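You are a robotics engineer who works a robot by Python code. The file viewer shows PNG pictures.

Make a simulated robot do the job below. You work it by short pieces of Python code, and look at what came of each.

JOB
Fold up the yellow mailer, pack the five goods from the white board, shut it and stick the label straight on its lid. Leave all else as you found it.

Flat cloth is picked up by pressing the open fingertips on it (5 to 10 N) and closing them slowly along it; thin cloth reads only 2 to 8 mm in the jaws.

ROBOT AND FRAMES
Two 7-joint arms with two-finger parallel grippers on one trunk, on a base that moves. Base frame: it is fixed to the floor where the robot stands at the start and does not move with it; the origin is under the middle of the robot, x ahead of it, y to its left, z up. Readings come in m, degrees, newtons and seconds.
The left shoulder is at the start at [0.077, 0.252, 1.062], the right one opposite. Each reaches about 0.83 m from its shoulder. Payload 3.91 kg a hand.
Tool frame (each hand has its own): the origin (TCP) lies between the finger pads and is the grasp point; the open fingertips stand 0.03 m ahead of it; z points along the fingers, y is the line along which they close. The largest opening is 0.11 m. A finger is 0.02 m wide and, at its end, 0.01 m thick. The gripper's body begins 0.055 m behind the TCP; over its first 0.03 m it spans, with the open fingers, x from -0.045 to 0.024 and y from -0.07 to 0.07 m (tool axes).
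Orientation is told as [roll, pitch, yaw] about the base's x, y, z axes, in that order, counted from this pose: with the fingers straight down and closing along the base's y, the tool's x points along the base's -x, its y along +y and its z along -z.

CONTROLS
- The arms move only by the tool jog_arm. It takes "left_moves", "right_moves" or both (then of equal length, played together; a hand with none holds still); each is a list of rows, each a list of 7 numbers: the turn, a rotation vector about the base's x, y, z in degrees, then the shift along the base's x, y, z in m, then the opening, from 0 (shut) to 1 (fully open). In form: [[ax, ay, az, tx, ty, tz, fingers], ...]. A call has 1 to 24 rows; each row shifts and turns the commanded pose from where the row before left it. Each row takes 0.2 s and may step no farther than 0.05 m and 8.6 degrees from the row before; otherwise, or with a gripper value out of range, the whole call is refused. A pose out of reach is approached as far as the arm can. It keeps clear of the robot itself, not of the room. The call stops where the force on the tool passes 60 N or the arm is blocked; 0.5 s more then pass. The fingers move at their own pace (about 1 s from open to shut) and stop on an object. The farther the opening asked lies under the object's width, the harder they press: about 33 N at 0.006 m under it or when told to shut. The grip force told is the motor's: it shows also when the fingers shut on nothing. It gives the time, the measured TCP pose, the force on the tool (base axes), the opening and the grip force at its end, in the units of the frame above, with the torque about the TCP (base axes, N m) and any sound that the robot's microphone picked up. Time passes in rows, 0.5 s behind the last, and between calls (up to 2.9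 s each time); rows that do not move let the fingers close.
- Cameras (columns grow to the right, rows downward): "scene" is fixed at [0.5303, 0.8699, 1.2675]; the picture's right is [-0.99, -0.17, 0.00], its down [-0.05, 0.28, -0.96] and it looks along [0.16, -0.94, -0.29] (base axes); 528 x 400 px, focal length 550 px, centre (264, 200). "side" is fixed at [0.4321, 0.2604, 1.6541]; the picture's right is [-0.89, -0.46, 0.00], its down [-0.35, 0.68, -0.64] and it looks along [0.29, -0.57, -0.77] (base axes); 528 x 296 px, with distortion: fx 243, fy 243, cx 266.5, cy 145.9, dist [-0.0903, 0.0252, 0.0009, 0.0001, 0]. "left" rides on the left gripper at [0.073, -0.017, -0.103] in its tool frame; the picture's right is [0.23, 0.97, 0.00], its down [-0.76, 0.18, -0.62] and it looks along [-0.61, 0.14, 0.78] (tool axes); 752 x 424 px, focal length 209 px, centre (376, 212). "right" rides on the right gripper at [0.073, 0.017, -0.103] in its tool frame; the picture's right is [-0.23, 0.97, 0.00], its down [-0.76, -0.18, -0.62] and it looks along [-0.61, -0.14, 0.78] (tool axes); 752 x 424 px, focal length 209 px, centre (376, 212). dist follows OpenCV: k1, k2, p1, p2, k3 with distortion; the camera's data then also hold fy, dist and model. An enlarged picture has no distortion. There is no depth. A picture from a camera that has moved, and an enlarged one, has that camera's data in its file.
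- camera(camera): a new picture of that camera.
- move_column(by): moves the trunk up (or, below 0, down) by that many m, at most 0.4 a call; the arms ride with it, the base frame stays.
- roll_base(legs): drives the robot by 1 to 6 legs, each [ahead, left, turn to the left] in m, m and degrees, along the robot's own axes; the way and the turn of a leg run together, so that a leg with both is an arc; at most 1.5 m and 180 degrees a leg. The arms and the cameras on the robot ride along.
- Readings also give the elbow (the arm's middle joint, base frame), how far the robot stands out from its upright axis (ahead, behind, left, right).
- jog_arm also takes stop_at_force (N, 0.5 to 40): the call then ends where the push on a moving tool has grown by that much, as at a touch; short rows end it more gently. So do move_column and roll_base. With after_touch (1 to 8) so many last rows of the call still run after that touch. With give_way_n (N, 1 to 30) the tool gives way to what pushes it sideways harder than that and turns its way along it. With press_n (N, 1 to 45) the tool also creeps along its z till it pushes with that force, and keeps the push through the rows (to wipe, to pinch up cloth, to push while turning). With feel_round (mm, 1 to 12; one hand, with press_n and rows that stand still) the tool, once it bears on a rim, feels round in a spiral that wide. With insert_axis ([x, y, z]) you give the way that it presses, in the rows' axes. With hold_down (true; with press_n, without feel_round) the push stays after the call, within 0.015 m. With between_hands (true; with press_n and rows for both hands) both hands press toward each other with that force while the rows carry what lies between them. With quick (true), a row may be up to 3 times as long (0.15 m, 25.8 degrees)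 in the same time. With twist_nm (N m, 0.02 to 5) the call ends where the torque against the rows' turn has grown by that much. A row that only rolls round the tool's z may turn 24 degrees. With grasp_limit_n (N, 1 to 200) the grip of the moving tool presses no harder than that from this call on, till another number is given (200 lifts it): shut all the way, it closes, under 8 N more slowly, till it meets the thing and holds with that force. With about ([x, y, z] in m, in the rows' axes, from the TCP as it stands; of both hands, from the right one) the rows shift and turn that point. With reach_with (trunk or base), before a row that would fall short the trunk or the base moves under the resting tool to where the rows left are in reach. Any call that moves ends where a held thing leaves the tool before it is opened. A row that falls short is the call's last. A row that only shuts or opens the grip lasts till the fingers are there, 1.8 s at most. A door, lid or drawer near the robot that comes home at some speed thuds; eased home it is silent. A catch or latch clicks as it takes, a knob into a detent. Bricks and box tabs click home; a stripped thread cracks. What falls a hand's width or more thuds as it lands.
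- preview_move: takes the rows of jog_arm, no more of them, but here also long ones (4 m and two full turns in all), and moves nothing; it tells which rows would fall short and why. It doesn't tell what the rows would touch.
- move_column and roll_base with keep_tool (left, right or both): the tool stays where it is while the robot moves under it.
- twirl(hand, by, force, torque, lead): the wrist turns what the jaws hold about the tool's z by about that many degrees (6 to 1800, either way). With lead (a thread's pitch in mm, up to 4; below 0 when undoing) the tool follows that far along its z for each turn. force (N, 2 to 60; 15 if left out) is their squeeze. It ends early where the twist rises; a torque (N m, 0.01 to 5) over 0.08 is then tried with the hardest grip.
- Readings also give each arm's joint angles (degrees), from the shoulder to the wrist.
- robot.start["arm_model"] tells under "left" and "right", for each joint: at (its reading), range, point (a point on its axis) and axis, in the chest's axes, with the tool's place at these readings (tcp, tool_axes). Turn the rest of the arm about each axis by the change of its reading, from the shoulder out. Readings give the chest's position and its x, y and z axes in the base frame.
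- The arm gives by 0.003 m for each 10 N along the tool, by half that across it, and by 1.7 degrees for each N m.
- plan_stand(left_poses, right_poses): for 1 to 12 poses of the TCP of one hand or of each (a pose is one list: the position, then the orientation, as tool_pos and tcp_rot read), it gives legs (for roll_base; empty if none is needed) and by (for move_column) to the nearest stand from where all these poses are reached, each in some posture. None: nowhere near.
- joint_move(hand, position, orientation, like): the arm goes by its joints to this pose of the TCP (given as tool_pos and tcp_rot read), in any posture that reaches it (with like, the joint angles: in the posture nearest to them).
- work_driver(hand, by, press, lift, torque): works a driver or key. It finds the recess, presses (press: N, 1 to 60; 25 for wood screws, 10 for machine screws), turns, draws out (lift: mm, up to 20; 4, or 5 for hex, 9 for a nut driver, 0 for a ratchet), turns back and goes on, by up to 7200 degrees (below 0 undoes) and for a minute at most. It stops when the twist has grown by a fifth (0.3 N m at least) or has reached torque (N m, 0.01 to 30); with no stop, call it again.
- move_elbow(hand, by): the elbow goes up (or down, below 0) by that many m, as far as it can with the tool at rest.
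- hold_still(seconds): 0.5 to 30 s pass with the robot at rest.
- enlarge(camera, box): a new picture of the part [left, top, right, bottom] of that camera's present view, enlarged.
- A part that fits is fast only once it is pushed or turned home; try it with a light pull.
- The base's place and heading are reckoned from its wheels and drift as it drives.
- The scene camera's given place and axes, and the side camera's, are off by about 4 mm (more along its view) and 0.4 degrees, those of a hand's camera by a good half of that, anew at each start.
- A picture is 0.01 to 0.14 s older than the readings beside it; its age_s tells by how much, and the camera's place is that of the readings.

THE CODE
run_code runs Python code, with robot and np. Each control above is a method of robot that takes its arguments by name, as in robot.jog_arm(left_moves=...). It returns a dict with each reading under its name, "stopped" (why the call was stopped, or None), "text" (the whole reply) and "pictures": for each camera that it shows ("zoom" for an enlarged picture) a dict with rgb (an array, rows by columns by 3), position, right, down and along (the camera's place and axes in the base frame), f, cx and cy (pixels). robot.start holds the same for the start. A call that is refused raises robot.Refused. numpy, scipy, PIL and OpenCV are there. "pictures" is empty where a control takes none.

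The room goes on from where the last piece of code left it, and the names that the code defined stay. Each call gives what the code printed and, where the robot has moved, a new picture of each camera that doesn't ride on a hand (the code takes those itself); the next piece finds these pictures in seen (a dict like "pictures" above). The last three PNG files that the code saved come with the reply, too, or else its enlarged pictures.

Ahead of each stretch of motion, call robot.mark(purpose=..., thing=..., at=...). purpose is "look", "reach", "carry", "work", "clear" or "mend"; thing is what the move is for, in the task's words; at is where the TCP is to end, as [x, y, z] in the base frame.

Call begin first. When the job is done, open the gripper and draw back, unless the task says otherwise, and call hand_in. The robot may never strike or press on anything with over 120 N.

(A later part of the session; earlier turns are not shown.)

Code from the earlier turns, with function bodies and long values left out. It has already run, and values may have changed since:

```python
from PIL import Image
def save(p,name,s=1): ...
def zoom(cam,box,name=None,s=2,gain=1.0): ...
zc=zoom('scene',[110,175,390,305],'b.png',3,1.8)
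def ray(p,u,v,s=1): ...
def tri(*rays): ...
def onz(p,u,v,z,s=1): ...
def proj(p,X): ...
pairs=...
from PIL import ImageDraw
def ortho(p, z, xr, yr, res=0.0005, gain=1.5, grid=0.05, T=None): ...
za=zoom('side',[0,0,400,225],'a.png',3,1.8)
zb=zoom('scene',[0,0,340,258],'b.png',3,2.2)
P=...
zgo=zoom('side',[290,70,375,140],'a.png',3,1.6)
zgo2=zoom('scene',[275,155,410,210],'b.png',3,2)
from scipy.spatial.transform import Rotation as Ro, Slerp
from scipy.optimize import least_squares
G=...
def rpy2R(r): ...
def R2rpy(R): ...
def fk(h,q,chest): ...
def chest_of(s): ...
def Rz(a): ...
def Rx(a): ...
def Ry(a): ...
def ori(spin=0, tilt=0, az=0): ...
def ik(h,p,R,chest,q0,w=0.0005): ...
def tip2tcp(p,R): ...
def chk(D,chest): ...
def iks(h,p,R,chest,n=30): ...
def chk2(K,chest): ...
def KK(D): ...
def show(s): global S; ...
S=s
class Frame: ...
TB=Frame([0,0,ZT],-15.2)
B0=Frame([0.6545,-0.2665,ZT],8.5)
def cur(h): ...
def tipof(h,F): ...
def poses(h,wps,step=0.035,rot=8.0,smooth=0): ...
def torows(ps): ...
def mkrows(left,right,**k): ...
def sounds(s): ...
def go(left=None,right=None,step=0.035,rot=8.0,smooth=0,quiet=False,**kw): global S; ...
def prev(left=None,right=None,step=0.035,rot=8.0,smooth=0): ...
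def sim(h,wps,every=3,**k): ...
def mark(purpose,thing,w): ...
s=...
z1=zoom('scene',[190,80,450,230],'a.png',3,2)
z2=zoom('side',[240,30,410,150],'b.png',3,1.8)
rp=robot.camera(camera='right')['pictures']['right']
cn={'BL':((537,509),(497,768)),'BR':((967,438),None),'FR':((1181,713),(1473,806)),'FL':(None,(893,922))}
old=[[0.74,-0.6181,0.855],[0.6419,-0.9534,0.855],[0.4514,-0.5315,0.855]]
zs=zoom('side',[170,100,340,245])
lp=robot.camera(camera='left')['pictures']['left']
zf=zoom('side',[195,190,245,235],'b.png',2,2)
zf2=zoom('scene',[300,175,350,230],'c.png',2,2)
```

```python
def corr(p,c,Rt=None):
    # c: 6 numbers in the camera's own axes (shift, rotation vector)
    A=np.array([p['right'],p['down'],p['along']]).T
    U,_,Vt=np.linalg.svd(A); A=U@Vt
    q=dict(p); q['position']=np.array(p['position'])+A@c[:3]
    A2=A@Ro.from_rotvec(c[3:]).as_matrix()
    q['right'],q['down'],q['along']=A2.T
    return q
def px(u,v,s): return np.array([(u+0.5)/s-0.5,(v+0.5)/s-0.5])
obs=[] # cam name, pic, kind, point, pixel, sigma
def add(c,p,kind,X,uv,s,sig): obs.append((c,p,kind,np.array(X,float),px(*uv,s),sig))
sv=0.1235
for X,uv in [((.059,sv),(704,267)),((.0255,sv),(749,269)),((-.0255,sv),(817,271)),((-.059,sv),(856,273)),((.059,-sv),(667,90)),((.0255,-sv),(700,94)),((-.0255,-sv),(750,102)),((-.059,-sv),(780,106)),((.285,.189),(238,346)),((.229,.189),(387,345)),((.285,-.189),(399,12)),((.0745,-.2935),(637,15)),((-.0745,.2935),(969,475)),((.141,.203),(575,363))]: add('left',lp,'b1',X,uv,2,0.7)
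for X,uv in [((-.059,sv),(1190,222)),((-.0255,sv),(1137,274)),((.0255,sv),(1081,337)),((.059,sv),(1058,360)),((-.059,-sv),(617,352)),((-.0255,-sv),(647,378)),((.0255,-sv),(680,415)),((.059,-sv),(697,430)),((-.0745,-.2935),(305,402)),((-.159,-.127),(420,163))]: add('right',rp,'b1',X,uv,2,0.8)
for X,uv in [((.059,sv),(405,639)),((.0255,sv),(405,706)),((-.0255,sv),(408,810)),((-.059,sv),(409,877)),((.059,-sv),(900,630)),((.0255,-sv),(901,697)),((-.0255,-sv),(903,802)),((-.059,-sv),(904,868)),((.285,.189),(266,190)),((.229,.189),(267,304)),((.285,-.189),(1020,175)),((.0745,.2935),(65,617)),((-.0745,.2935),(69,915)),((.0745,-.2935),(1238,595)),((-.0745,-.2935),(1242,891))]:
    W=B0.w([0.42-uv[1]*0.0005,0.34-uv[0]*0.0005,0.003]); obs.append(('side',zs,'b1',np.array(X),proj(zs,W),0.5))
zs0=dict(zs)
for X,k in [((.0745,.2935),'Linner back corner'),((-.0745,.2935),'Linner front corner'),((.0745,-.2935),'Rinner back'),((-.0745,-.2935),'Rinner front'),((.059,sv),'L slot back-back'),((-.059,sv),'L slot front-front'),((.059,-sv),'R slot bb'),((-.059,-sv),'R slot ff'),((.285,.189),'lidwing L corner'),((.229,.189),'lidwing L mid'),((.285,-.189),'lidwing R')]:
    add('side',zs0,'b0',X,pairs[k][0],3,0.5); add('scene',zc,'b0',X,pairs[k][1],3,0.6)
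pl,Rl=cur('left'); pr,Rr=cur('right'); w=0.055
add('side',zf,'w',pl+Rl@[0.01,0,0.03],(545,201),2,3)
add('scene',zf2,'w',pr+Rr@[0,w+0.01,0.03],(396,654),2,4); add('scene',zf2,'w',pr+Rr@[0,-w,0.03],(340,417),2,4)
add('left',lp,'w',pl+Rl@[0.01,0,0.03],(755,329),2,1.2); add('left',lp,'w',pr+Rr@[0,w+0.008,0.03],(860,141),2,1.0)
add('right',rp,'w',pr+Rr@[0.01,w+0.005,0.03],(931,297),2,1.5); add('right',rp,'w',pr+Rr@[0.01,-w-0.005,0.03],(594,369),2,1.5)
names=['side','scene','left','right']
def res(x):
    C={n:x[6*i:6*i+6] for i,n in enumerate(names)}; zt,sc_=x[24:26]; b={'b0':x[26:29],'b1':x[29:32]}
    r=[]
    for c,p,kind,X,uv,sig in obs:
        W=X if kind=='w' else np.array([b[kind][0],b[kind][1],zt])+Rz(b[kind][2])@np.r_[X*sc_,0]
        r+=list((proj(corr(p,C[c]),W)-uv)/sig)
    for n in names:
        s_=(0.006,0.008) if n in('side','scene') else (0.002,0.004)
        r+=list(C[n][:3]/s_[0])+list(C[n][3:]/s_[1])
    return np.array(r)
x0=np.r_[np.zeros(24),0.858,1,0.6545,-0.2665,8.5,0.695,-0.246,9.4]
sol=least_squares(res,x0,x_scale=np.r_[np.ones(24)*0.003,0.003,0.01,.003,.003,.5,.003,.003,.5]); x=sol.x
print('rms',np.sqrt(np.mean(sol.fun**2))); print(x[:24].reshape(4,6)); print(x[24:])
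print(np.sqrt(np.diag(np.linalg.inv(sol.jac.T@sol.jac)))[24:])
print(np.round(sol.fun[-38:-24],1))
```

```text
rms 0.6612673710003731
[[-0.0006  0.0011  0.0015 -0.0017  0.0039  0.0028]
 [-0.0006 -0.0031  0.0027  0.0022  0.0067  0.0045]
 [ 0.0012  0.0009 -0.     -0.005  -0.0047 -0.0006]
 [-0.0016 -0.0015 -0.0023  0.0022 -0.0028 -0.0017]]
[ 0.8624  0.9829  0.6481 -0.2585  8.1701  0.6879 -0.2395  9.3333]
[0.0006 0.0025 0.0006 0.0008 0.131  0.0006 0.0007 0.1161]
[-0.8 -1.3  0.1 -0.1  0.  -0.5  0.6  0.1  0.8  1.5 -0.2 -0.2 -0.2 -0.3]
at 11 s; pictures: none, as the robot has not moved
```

```python
CC={n:x[6*i:6*i+6].copy() for i,n in enumerate(names)}
def zoom(cam,box,name=None,s=2,gain=1.0):
    z=corr(robot.enlarge(camera=cam,box=[int(b) for b in box])['pictures']['zoom'],CC[cam])
    if name: save(np.clip(z['rgb'].astype(float)*gain,0,255).astype(np.uint8),name,s)
    return z
def cam(c,name=None,s=2,gain=1.3):
    z=corr(robot.camera(camera=c)['pictures'][c],CC[c])
    if name: save(np.clip(z['rgb'].astype(float)*gain,0,255).astype(np.uint8),name,s)
    return z
cs=lambda p:corr(p,CC['side']); cc=lambda p:corr(p,CC['scene'])
ZT=0.8595
e=[onz(cc(zc),*uv,ZT-0.001,3) for uv in ((1040,1198),(1325,835),(1582,492))]; print(e, np.degrees(np.arctan2(e[0][0]-e[2][0],e[0][1]-e[2][1])))
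TB=Frame([0,0,ZT],-15.5)
print('edge',[TB.l(p) for p in e])
lpc=corr(lp,CC['left']); print('edge by left cam',[TB.l(onz(lpc,*uv,ZT-0.001,2)) for uv in ((990,520),(976,370),(964,250),(952,100))])
for k,(a,b) in P.items(): print(k,TB.l(tri(ray(cs(za),*a,3),ray(cc(zb),*b,3))[0]))
oldb=[TB.l(tri(ray(cs(zgo),*a,3),ray(cc(zgo2),*b,3))[0]) for a,b in [((288,462),(58,668)),((935,848),(1293,822)),((780,100),(556,388))]]
print('old BL FL BR',oldb)
print('old by side',[TB.l(onz(cs(zgo),*a,ZT+0.005,3)) for a in [(288,462),(935,848),(780,100)]])
print('new BL BR FR',[TB.l(onz(cs(z2),*a,ZT+0.005,3)) for a in [(537,509),(967,438),(1181,711)]],'FL',TB.l(onz(corr(rp,CC['right']),281,233,ZT+0.005,2)),TB.l(tri(ray(cs(z2),1181,713,3),ray(cc(z1),1473,806,3))[0]))
GO={k:[TB.l(tri(ray(cs(zgo),*a,3),ray(cc(zgo2),*b,3))[0]) for a,b in v] for k,v in G.items()}
for k,v in GO.items(): print(k,np.round(v,3).tolist())
BX=Frame([0.6879,-0.2395,ZT],9.33); print(TB.l(BX.o))
zw=zoom('side',[100,40,420,290])
ortho(zw,ZT+0.003,(0.42,1.2),(-0.85,0.45),res=0.001,grid=0.05,T=TB.T).save('a.png')
```

```text
[array([0.6013, 0.1925, 0.8585]), array([ 0.5372, -0.0305,  0.8585]), array([ 0.4404, -0.3835,  0.8585])] 15.612771028802507
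edge [array([ 0.528 ,  0.3462, -0.001 ]), array([ 0.5258,  0.1142, -0.001 ]), array([ 0.5268, -0.2519, -0.001 ])]
edge by left cam [array([ 0.5255,  0.207 , -0.001 ]), array([ 0.5257,  0.094 , -0.001 ]), array([ 0.5267, -0.0495, -0.001 ]), array([ 0.5247, -0.3901, -0.001 ])]
shelf L bottom [0.8868 0.4243 0.3719]
shelf R bottom [ 0.8901 -0.7845  0.3693]
card foot L [ 0.9191 -0.3555  0.0034]
card foot R [ 0.9174 -0.7789 -0.0033]
card stand [ 1.1045 -0.3498  0.0043]
label FR [0.9245 0.1902 0.075 ]
label FL [0.8903 0.2595 0.0745]
label BL [0.9929 0.3085 0.0763]
label BR [1.0265 0.2413 0.0778]
old BL FL BR [array([ 0.863 , -0.3856,  0.0068]), array([ 0.5676, -0.3806,  0.0064]), array([ 0.8551, -0.7267,  0.0053])]
old by side [array([ 0.864 , -0.3874,  0.005 ]), array([ 0.5687, -0.3819,  0.005 ]), array([ 0.8544, -0.727 ,  0.005 ])]
new BL BR FR [array([ 0.9113, -0.4392,  0.005 ]), array([ 0.7266, -0.7222,  0.005 ]), array([ 0.48  , -0.5617,  0.005 ])] FL [ 0.6638 -0.2724  0.005 ] [ 0.4784 -0.5591  0.0058]
green [[0.855, -0.472, 0.02], [0.805, -0.467, 0.02], [0.792, -0.556, 0.019], [0.843, -0.563, 0.019]]
red [[0.773, -0.435, 0.021], [0.691, -0.441, 0.022], [0.696, -0.497, 0.02], [0.779, -0.489, 0.02]]
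pink [[0.778, -0.527, 0.019], [0.722, -0.526, 0.02], [0.719, -0.667, 0.018], [0.774, -0.666, 0.019]]
blue [[0.678, -0.394, 0.021], [0.622, -0.393, 0.022], [0.619, -0.531, 0.022], [0.675, -0.533, 0.02]]
black [[0.656, -0.552, 0.02], [0.601, -0.549, 0.019], [0.642, -0.69, 0.019]]
[ 0.7269 -0.047   0.    ]
at 11 s; pictures: a.png
```

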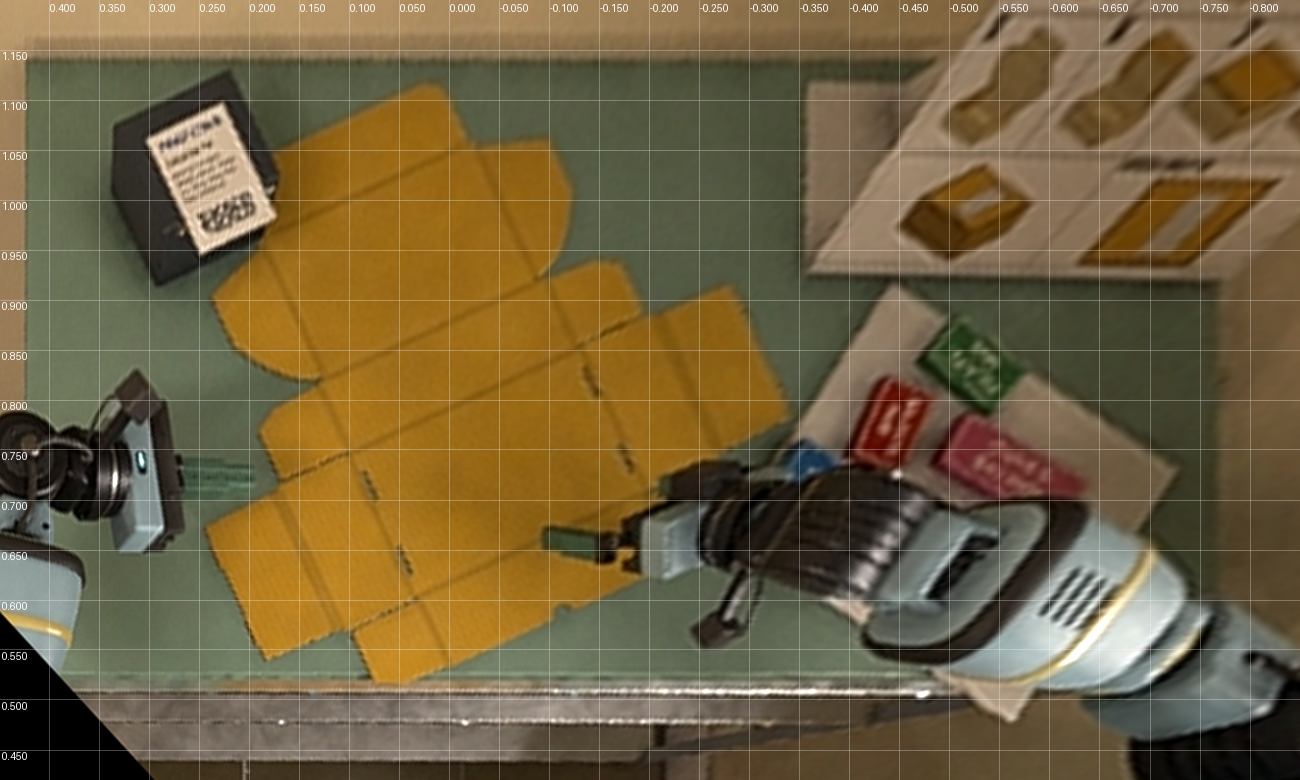

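```python
w1=[TB.pose((0.56,-0.30,0.07),ori(0,15,0),0.5),TB.pose((0.475,-0.49,0.05),ori(-30),0),TB.pose((0.468,-0.523,0.003),ori(-33),0,3)]
w2=[TB.pose((0.483,-0.533,0.002),ori(-33),0,2),TB.pose((0.499,-0.580,0.002),ori(-26),0,5),TB.pose((0.523,-0.624,0.002),ori(-19),0,5)]
prev(right=w1+w2); sim('right',w1+w2)
```

```text
rows 27 every row is in reach
0 [107.  30. -91.  96.  61. -64.  48.] e 0.000 0.0 el [ 0.42 -0.44  0.26] wr [ 0.57 -0.17  0.23]
3 [109.  43. -91. 109.  66. -74.  58.] e 0.000 0.0 el [ 0.38 -0.5   0.28] wr [ 0.53 -0.23  0.26]
6 [111.  56. -90. 117.  74. -82.  63.] e 0.000 0.0 el [ 0.33 -0.56  0.29] wr [ 0.5  -0.3   0.28]
9 [111.  70. -90. 118.  81. -84.  64.] e 0.000 0.0 el [ 0.26 -0.6   0.29] wr [ 0.49 -0.39  0.28]
12 [110.  82. -90. 113.  87. -86.  62.] e 0.000 0.0 el [ 0.2  -0.63  0.29] wr [ 0.47 -0.49  0.27]
15 [105.  84. -94. 109.  85. -78.  59.] e 0.000 0.0 el [ 0.19 -0.63  0.29] wr [ 0.47 -0.52  0.22]
18 [105.  82. -93. 103.  86. -78.  53.] e 0.000 0.0 el [ 0.2  -0.63  0.29] wr [ 0.49 -0.54  0.22]
21 [105.  81. -93.  97.  87. -78.  44.] e 0.000 0.0 el [ 0.2  -0.63  0.29] wr [ 0.5  -0.57  0.22]
24 [106.  80. -93.  90.  88. -78.  34.] e 0.000 0.0 el [ 0.21 -0.62  0.29] wr [ 0.51 -0.6   0.22]
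27 [106.  78. -93.  82.  90. -78.  24.] e 0.000 0.0 el [ 0.22 -0.62  0.28] wr [ 0.52 -0.62  0.22]
at 11 s; pictures: scene, side
```

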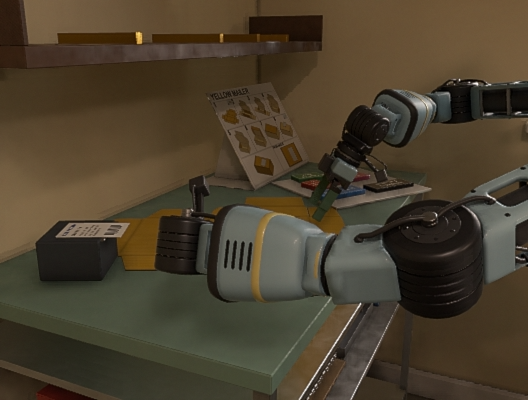

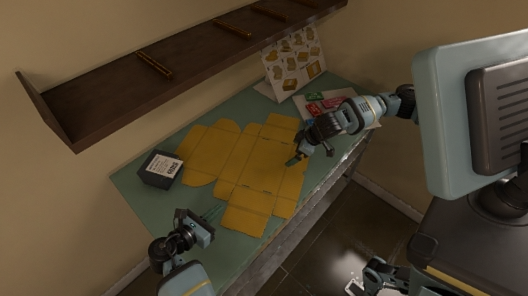

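```python
mark('mend','white board',w1[-1])
go(right=w1,smooth=1)
print(tipof('right',TB))
rp=cam('right','a.png')
ortho(rp,ZT+0.006,(0.42,0.95),(-0.8,-0.2),res=0.0006,grid=0.05,T=TB.T).save('b.png')
```

```text
>> ["right joints allow a turn about the tool's z of: [110.0, -230.0]"]
t 14.9 stopped: None
l pos [0.7188, 0.0555, 0.95] rot [0.4, 70.0, 83.3] F [0.5, 0.3, 0.0] M [-0.02, 0.01, 0.0] w 0.0001 g 25.9 q [ 85.  44. -58.  54. -42.  77. -89.] el [0.44 0.31 1.05]
r pos [0.3115, -0.6306, 0.8905] rot [0.2, 0.0, -48.4] F [1.6, 0.2, 0.1] M [0.01, -0.02, -0.01] w 0.0003 g 25.2 q [102.  84. -90. 109.  85. -78.  59.] el [ 0.01 -0.65  1.15]
[ 0.4687 -0.5243  0.001 ]
at 15 s; pictures: scene, side, a.png, b.png
```

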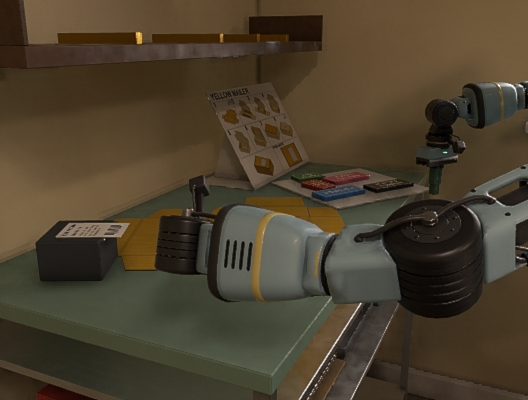

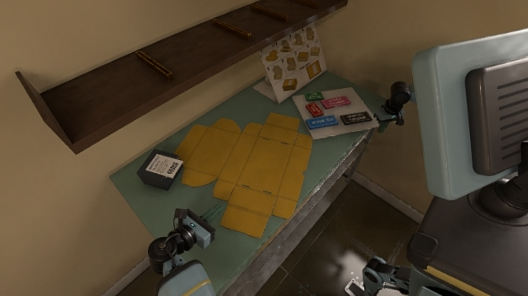

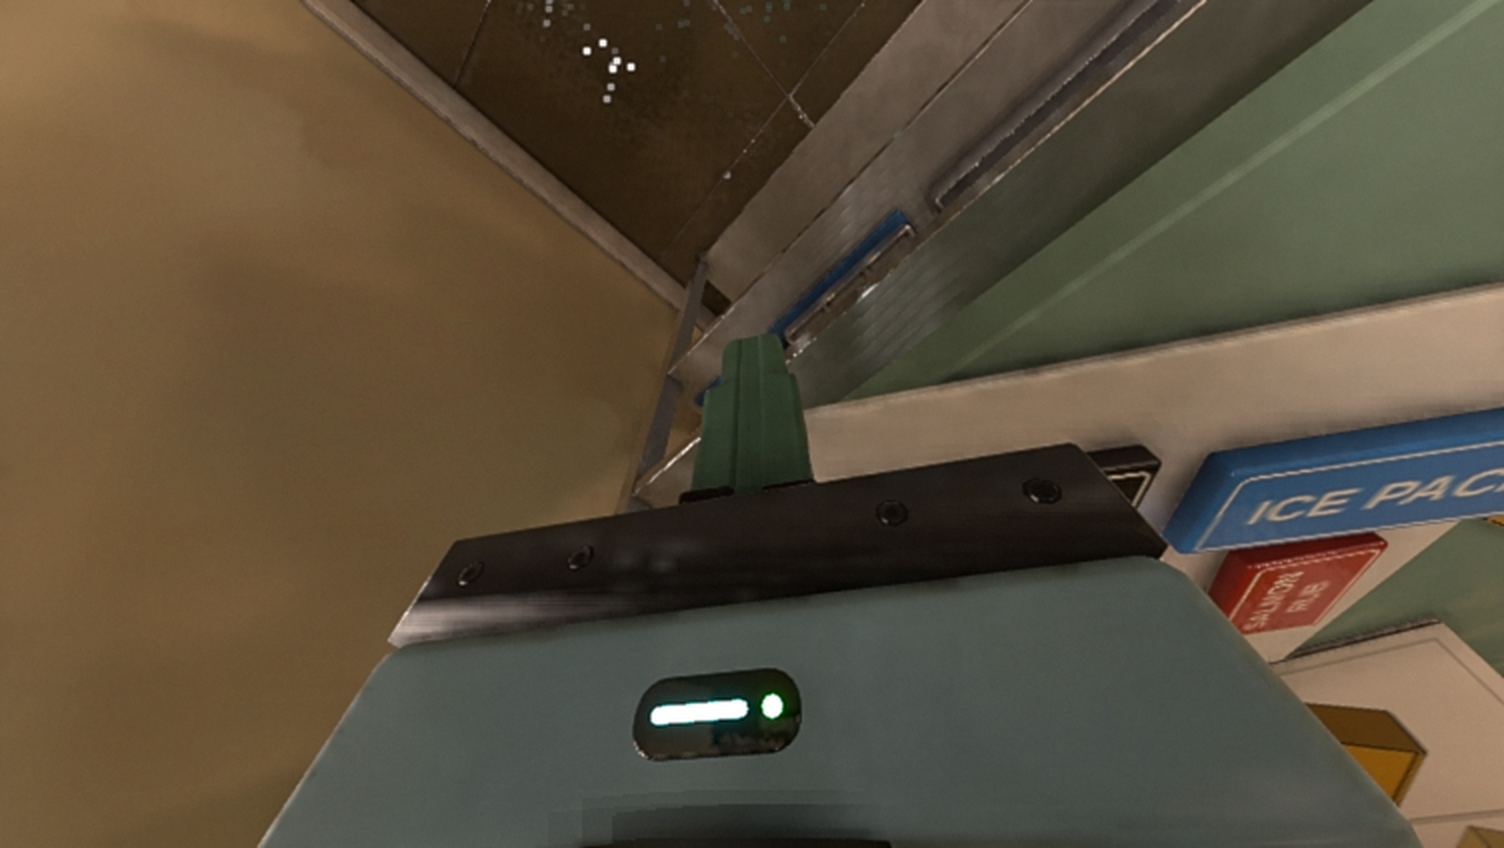

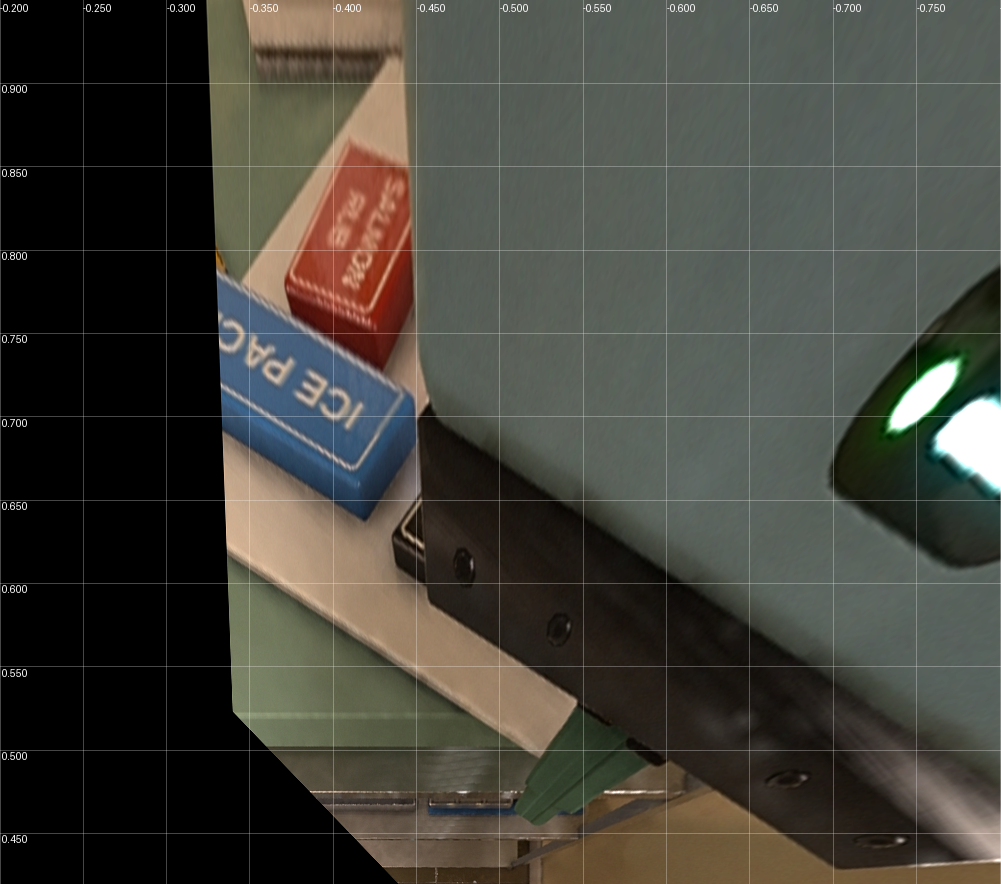

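```python
w2=[TB.pose((0.483,-0.533,0.0025),ori(-33),0,2),TB.pose((0.499,-0.578,0.0025),ori(-26),0,5),TB.pose((0.515,-0.607,0.0025),ori(-21),0,4)]
mark('mend','white board',w2[-1])
go(right=w2)
print(tipof('right',TB))
def board(name='a.png'):
    z=zoom('side',[270,60,400,160]); ortho(z,ZT+0.006,(0.42,1.0),(-0.82,-0.2),res=0.0006,grid=0.05,T=TB.T).save(name); return z
board()
```

```text
>> ["right joints allow a turn about the tool's z of: [140.0, -200.0]"]
t 17.4 stopped: None
l pos [0.719, 0.0571, 0.9518] rot [0.3, 70.0, 83.2] F [0.0, 0.1, -0.1] M [0.0, -0.02, 0.01] w 0.0001 g 25.8 q [ 85.  45. -58.  54. -42.  77. -89.] el [0.44 0.32 1.05]
r pos [0.3339, -0.7212, 0.8937] rot [0.0, 0.4, -36.7] F [-1.4, 2.9, -0.7] M [0.05, 0.05, -0.02] w 0.0003 g 25.5 q [106.  79. -93.  87.  89. -79.  30.] el [ 0.04 -0.66  1.14]
[ 0.5143 -0.6057  0.0042]
at 17 s; pictures: scene, side, a.png
```

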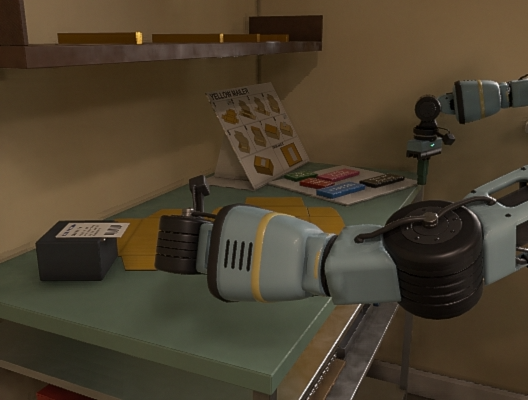

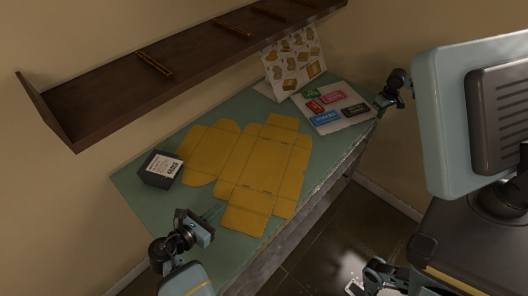

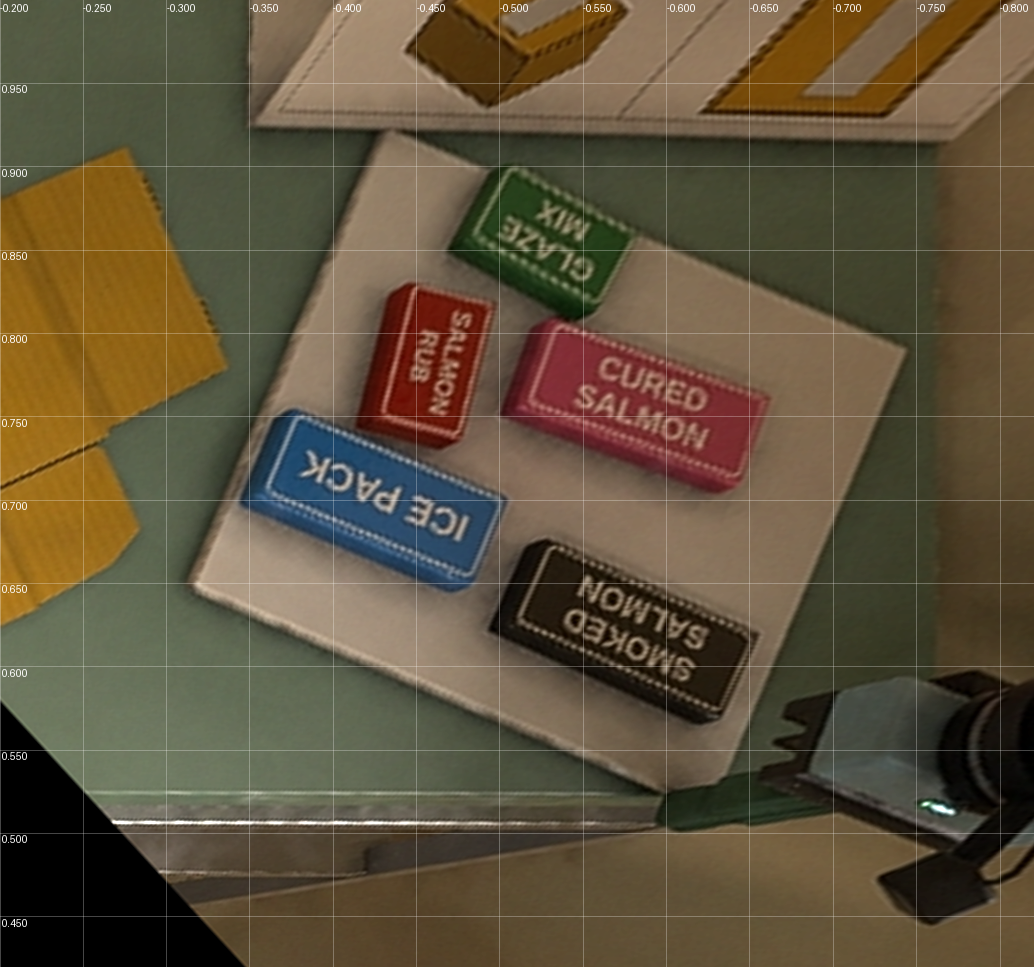

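```python
w1=[TB.pose((0.505,-0.595,0.03),ori(-21),0,2),TB.pose((0.58,-0.43,0.055),ori(-21),0),TB.pose((0.676,-0.313,0.04),ori(-22),0),TB.pose((0.677,-0.311,0.0025),ori(-22),0,3)]
w2=[TB.pose((0.672,-0.320,0.002),ori(-22),0,1),TB.pose((0.638,-0.339,0.002),ori(-17),0,4),TB.pose((0.606,-0.361,0.002),ori(-12),0,4)]
mark('mend','white board',w2[-1])
go(right=w1,smooth=1,quiet=True); print(tipof('right',TB))
go(right=w2); print(tipof('right',TB))
board()
```

```text
>> ["right joints allow a turn about the tool's z of: [110.0, -220.0]"]
[ 0.6779 -0.3112  0.0029]
  >> ["right joints allow a turn about the tool's z of: [120.0, -220.0]"]
t 23.2 stopped: None
l pos [0.719, 0.0568, 0.9513] rot [0.5, 70.0, 83.3] F [-0.4, -0.2, 0.3] M [-0.02, 0.03, 0.01] w 0.0001 g 25.3 q [ 85.  44. -58.  54. -42.  77. -89.] el [0.44 0.31 1.05]
r pos [0.488, -0.51, 0.8915] rot [0.3, -0.1, -28.0] F [0.8, 0.9, 0.3] M [-0.02, 0.05, 0.01] w 0.0003 g 25.5 q [106.  50. -91.  90.  84. -82.  53.] el [ 0.2  -0.61  1.13]
[ 0.6066 -0.3609  0.002 ]
at 23 s; pictures: scene, side, a.png
```

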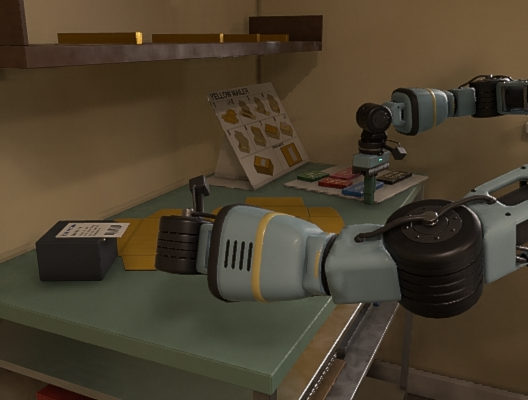

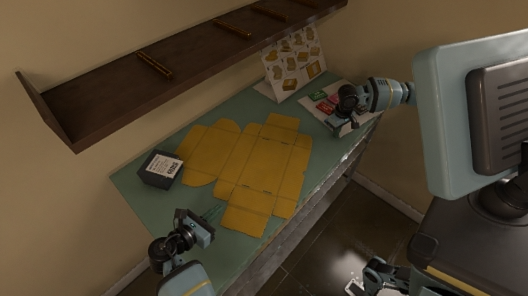

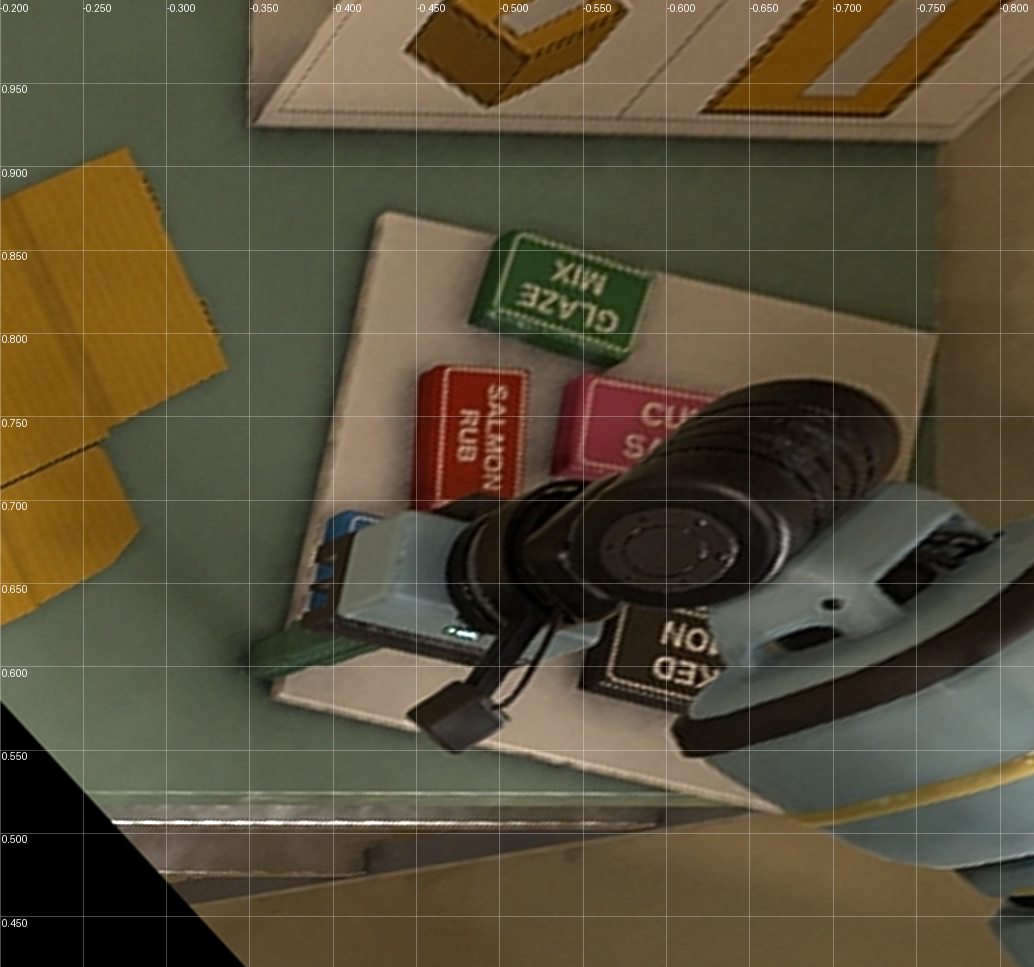

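```python
Rd=ori(0,30,0)
w1=[TB.pose((0.608,-0.345,0.035),ori(-8,3,0),0.1,2),BX.pose((-0.056,-0.10,0.05),ori(-8,22,0),0.8),BX.pose((-0.050,-0.02,0.020),Rd,1.0,3)]
mark('reach','floor of the yellow mailer',w1[-1])
go(right=w1,smooth=1,quiet=True); print(tipof('right',BX))
go(right=[BX.pose((-0.050,-0.02,0.004),Rd,1.0,6)],stop_at_force=4); print(tipof('right',BX))
```

```text
>> ["right joints allow a turn about the tool's z of: [180.0, -230.0]"]
[-0.0508 -0.0183  0.0202]
  >> ["right joints allow a turn about the tool's z of: [180.0, -230.0]", "stopped in row 6 (right hand): the force on the tool changed by as much as was asked; the commanded pose now lies on the row's line, as far along as the tool got"]
t 27.6 stopped: stopped in row 6 (right hand): the force on the tool changed by as much as was asked; the commanded pose now lies on the row's line, as far along as the tool got
l pos [0.7186, 0.0565, 0.9506] rot [0.6, 70.0, 83.4] F [-0.5, 0.1, -0.4] M [0.03, 0.02, 0.04] w 0.0001 g 25.4 q [ 85.  44. -58.  54. -42.  77. -89.] el [0.44 0.31 1.05]
r pos [0.6282, -0.2706, 0.8939] rot [-0.4, -29.9, 9.5] F [-0.1, -0.5, 0.1] M [0.03, 0.01, 0.03] w 0.1097 g 0.0 q [104.  22. -93.  85.  59. -61.  47.] el [ 0.31 -0.49  1.1 ]
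[-0.049  -0.0212  0.0084]
at 28 s; pictures: scene, side
```

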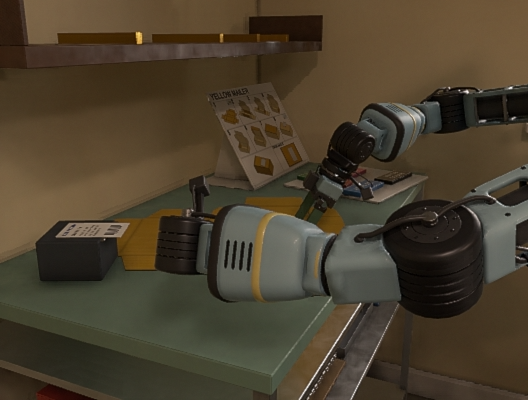

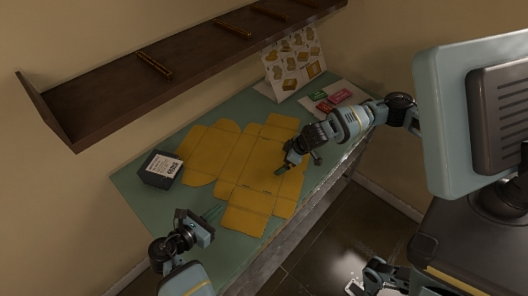

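```python
t0=tipof('right',BX)
B1=Frame(TB.w([0.60,-0.04,0]),-15.5)
def lerpF(A,B,t): return Frame(A.o+(B.o-A.o)*t,A.yaw+(B.yaw-A.yaw)*t)
w=[BX.pose(t0,Rd,1.0,3)]+[lerpF(BX,B1,t).pose(t0,Rd,1.0,1) for t in (0.04,0.11,0.2,0.3,0.4,0.5,0.6,0.7,0.8,0.89,0.96,1.0)]
mark('carry','yellow mailer',w[-1])
go(right=w,press_n=7,insert_axis=[0,0,-1]); print(tipof('right',B1))
def top(F,name='a.png',z=0.003,xr=(-0.2,0.42),yr=(-0.34,0.34),res=0.0005):
    z_=zoom('side',[170,100,350,265]); ortho(z_,ZT+z,xr,yr,res=res,grid=0.02,T=F.T).save(name); return z_
top(B1)
```

```text
>> ["right joints allow a turn about the tool's z of: [140.0, -290.0]"]
t 31.1 stopped: None
l pos [0.7186, 0.0565, 0.9508] rot [0.5, 70.0, 83.2] F [0.2, -0.8, 0.2] M [-0.03, -0.04, 0.03] w 0.0001 g 26.0 q [ 85.  44. -58.  54. -42.  77. -89.] el [0.44 0.31 1.05]
r pos [0.5007, -0.2023, 0.8936] rot [-0.1, -30.6, -15.0] F [2.2, -1.3, 5.9] M [-0.26, -0.06, 0.08] w 0.1097 g 0.1 q [ 98.  17. -92. 111.  43. -91.  94.] el [ 0.32 -0.47  1.07]
[-0.0482 -0.0211  0.0083]
at 31 s; pictures: scene, side, a.png
```

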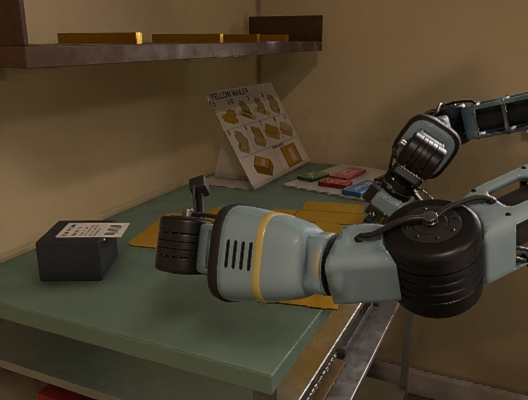

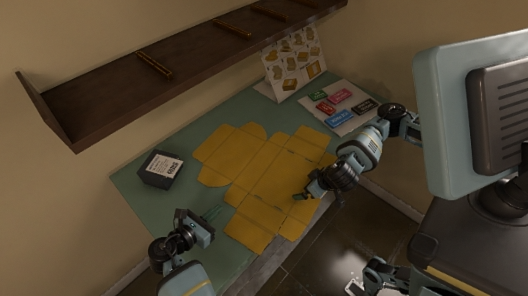

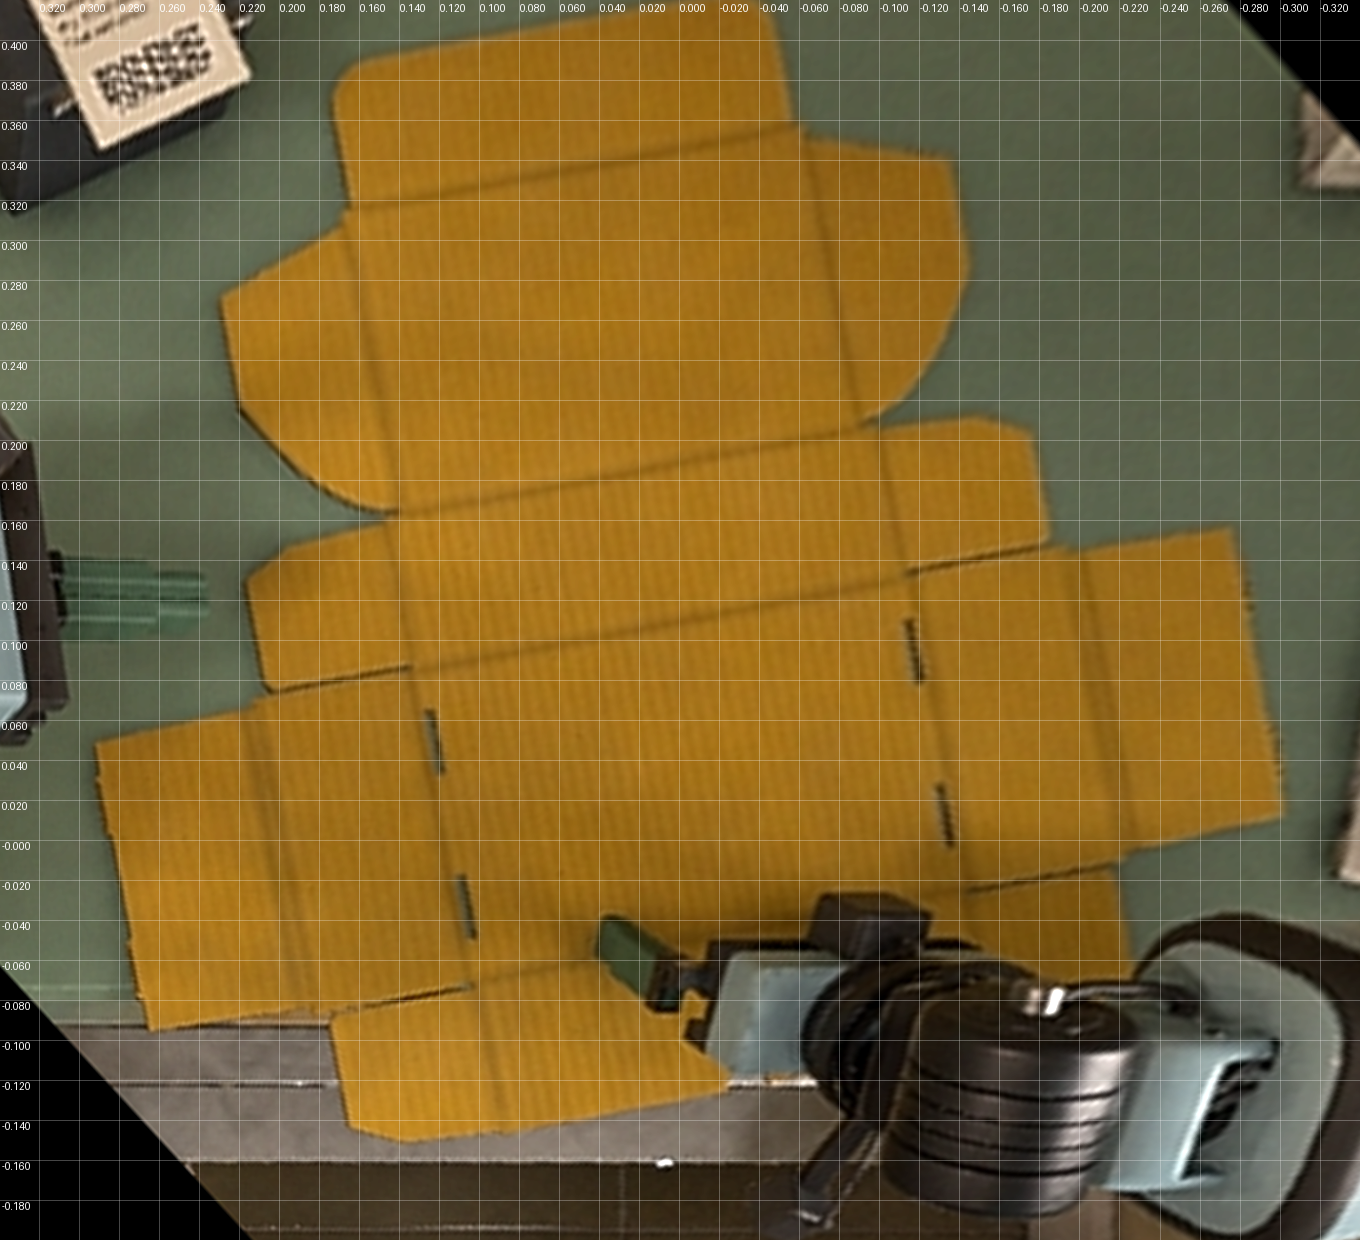

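```python
BX=Frame(B1.w([0.030,-0.002,0]),-15.5+10.8)
t0=np.array([-0.040,-0.01,0.0084])
w=[B1.pose((-0.040,-0.021,0.016),Rd,1.0,1),BX.pose(t0+[0,0,0.007],Rd,1.0,2),BX.pose(t0+[0,0,0.0005],Rd,1.0,2)]
mark('mend','yellow mailer',w[-1])
go(right=w,quiet=True); t0=tipof('right',BX); print(t0,S['right_contact_force'])
B2=Frame(TB.w([0.578,-0.04,0]),-15.5-2)
w=[BX.pose(t0,Rd,1.0,4)]+[lerpF(BX,B2,t).pose(t0,Rd,1.0,1) for t in (0.06,0.16,0.3,0.45,0.6,0.75,0.9,1.0)]
mark('carry','yellow mailer',w[-1])
go(right=w,press_n=8,insert_axis=[0,0,-1]); print(tipof('right',TB))
B1=Frame(TB.w([0.58,-0.04,0]),-15.5); top(B1)
```

```text
>> ["right joints allow a turn about the tool's z of: [150.0, -280.0]"]
[-0.0405 -0.009   0.0094] [1.7, 0.7, 7.3]
  >> ["right joints allow a turn about the tool's z of: [130.0, -300.0]"]
t 35.2 stopped: None
l pos [0.7185, 0.056, 0.951] rot [0.5, 70.0, 83.2] F [-0.1, 0.1, -0.2] M [-0.01, 0.0, -0.02] w 0.0001 g 25.6 q [ 85.  44. -58.  54. -42.  77. -89.] el [0.44 0.31 1.05]
r pos [0.4912, -0.1861, 0.8944] rot [0.1, -30.3, -17.3] F [2.8, -0.8, 8.0] M [-0.15, -0.12, 0.1] w 0.1097 g 0.1 q [ 96.  14. -90. 110.  42. -96.  96.] el [ 0.32 -0.45  1.05]
[ 0.5382 -0.0485  0.009 ]
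at 35 s; pictures: scene, side, a.png
```

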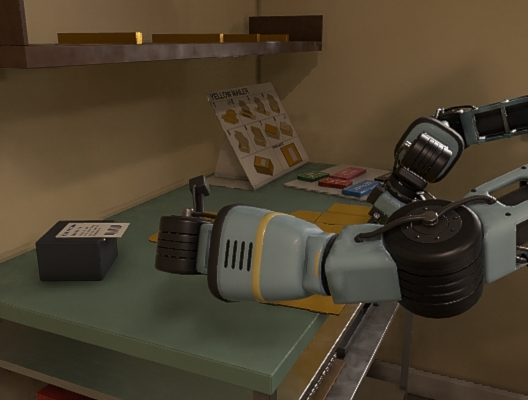

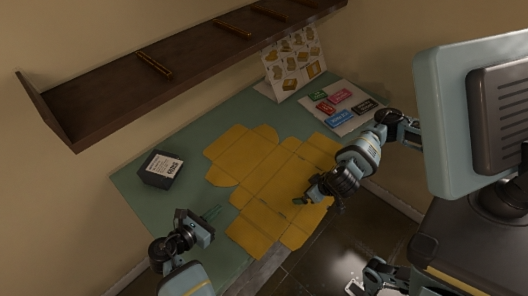

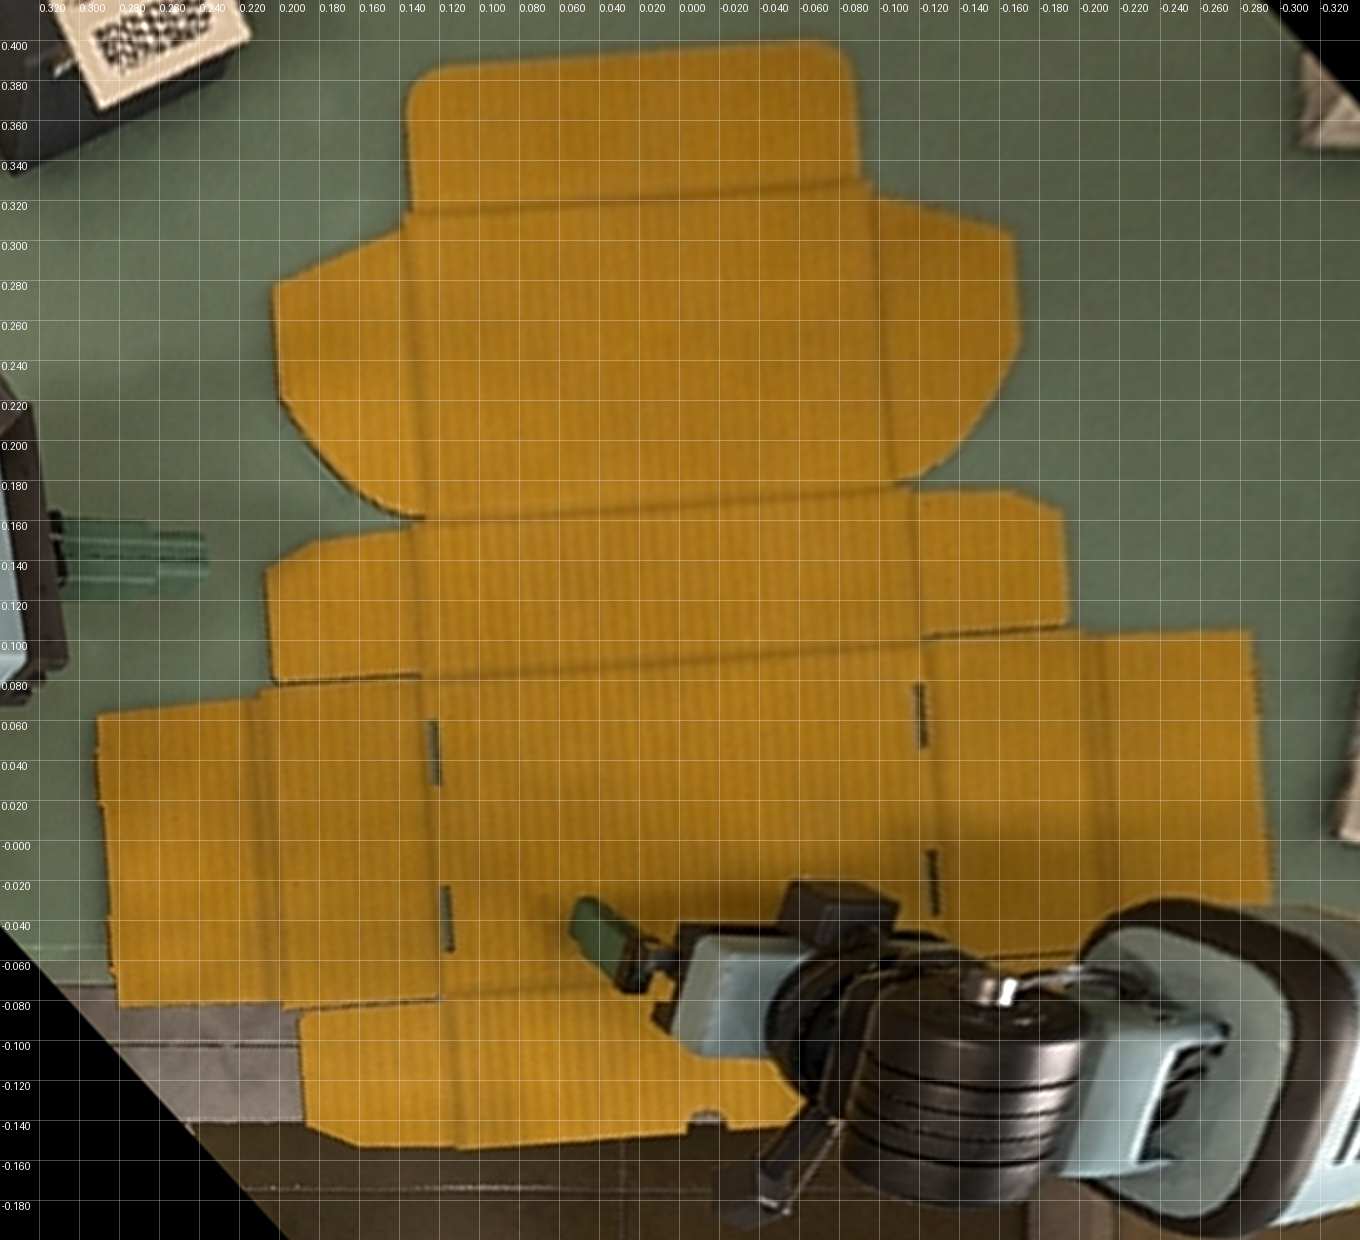

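```python
t0=tipof('right',TB); Rc=TB.M.T@cur('right')[1]
w=[TB.pose(t0+[-0.012,0,0],Rc,1.0,3),TB.pose(t0+[-0.026,0,-0.001],Rc,1.0,3),TB.pose(t0+[-0.027,0,-0.005],Rc,1.0,4)]
mark('work','yellow mailer',w[-1])
go(right=w); print(tipof('right',TB))
lp=cam('left','a.png'); zoom('side',[170,100,350,265],'b.png',3,1.5)
```

```text
>> ["right joints allow a turn about the tool's z of: [130.0, -270.0]"]
t 37.7 stopped: None
l pos [0.7184, 0.056, 0.9511] rot [0.5, 70.0, 83.2] F [0.3, -0.3, 0.4] M [-0.01, 0.0, 0.02] w 0.0001 g 25.4 q [ 85.  44. -58.  54. -42.  77. -89.] el [0.44 0.31 1.05]
r pos [0.4635, -0.1778, 0.8876] rot [0.6, -30.0, -17.7] F [1.7, -2.1, 6.2] M [0.15, -0.08, -0.01] w 0.1096 g 0.1 q [ 94.  14. -91. 115.  40. -98. 100.] el [ 0.32 -0.45  1.05]
[ 0.5092 -0.0477  0.0021]
at 38 s; pictures: scene, side, a.png, b.png
```

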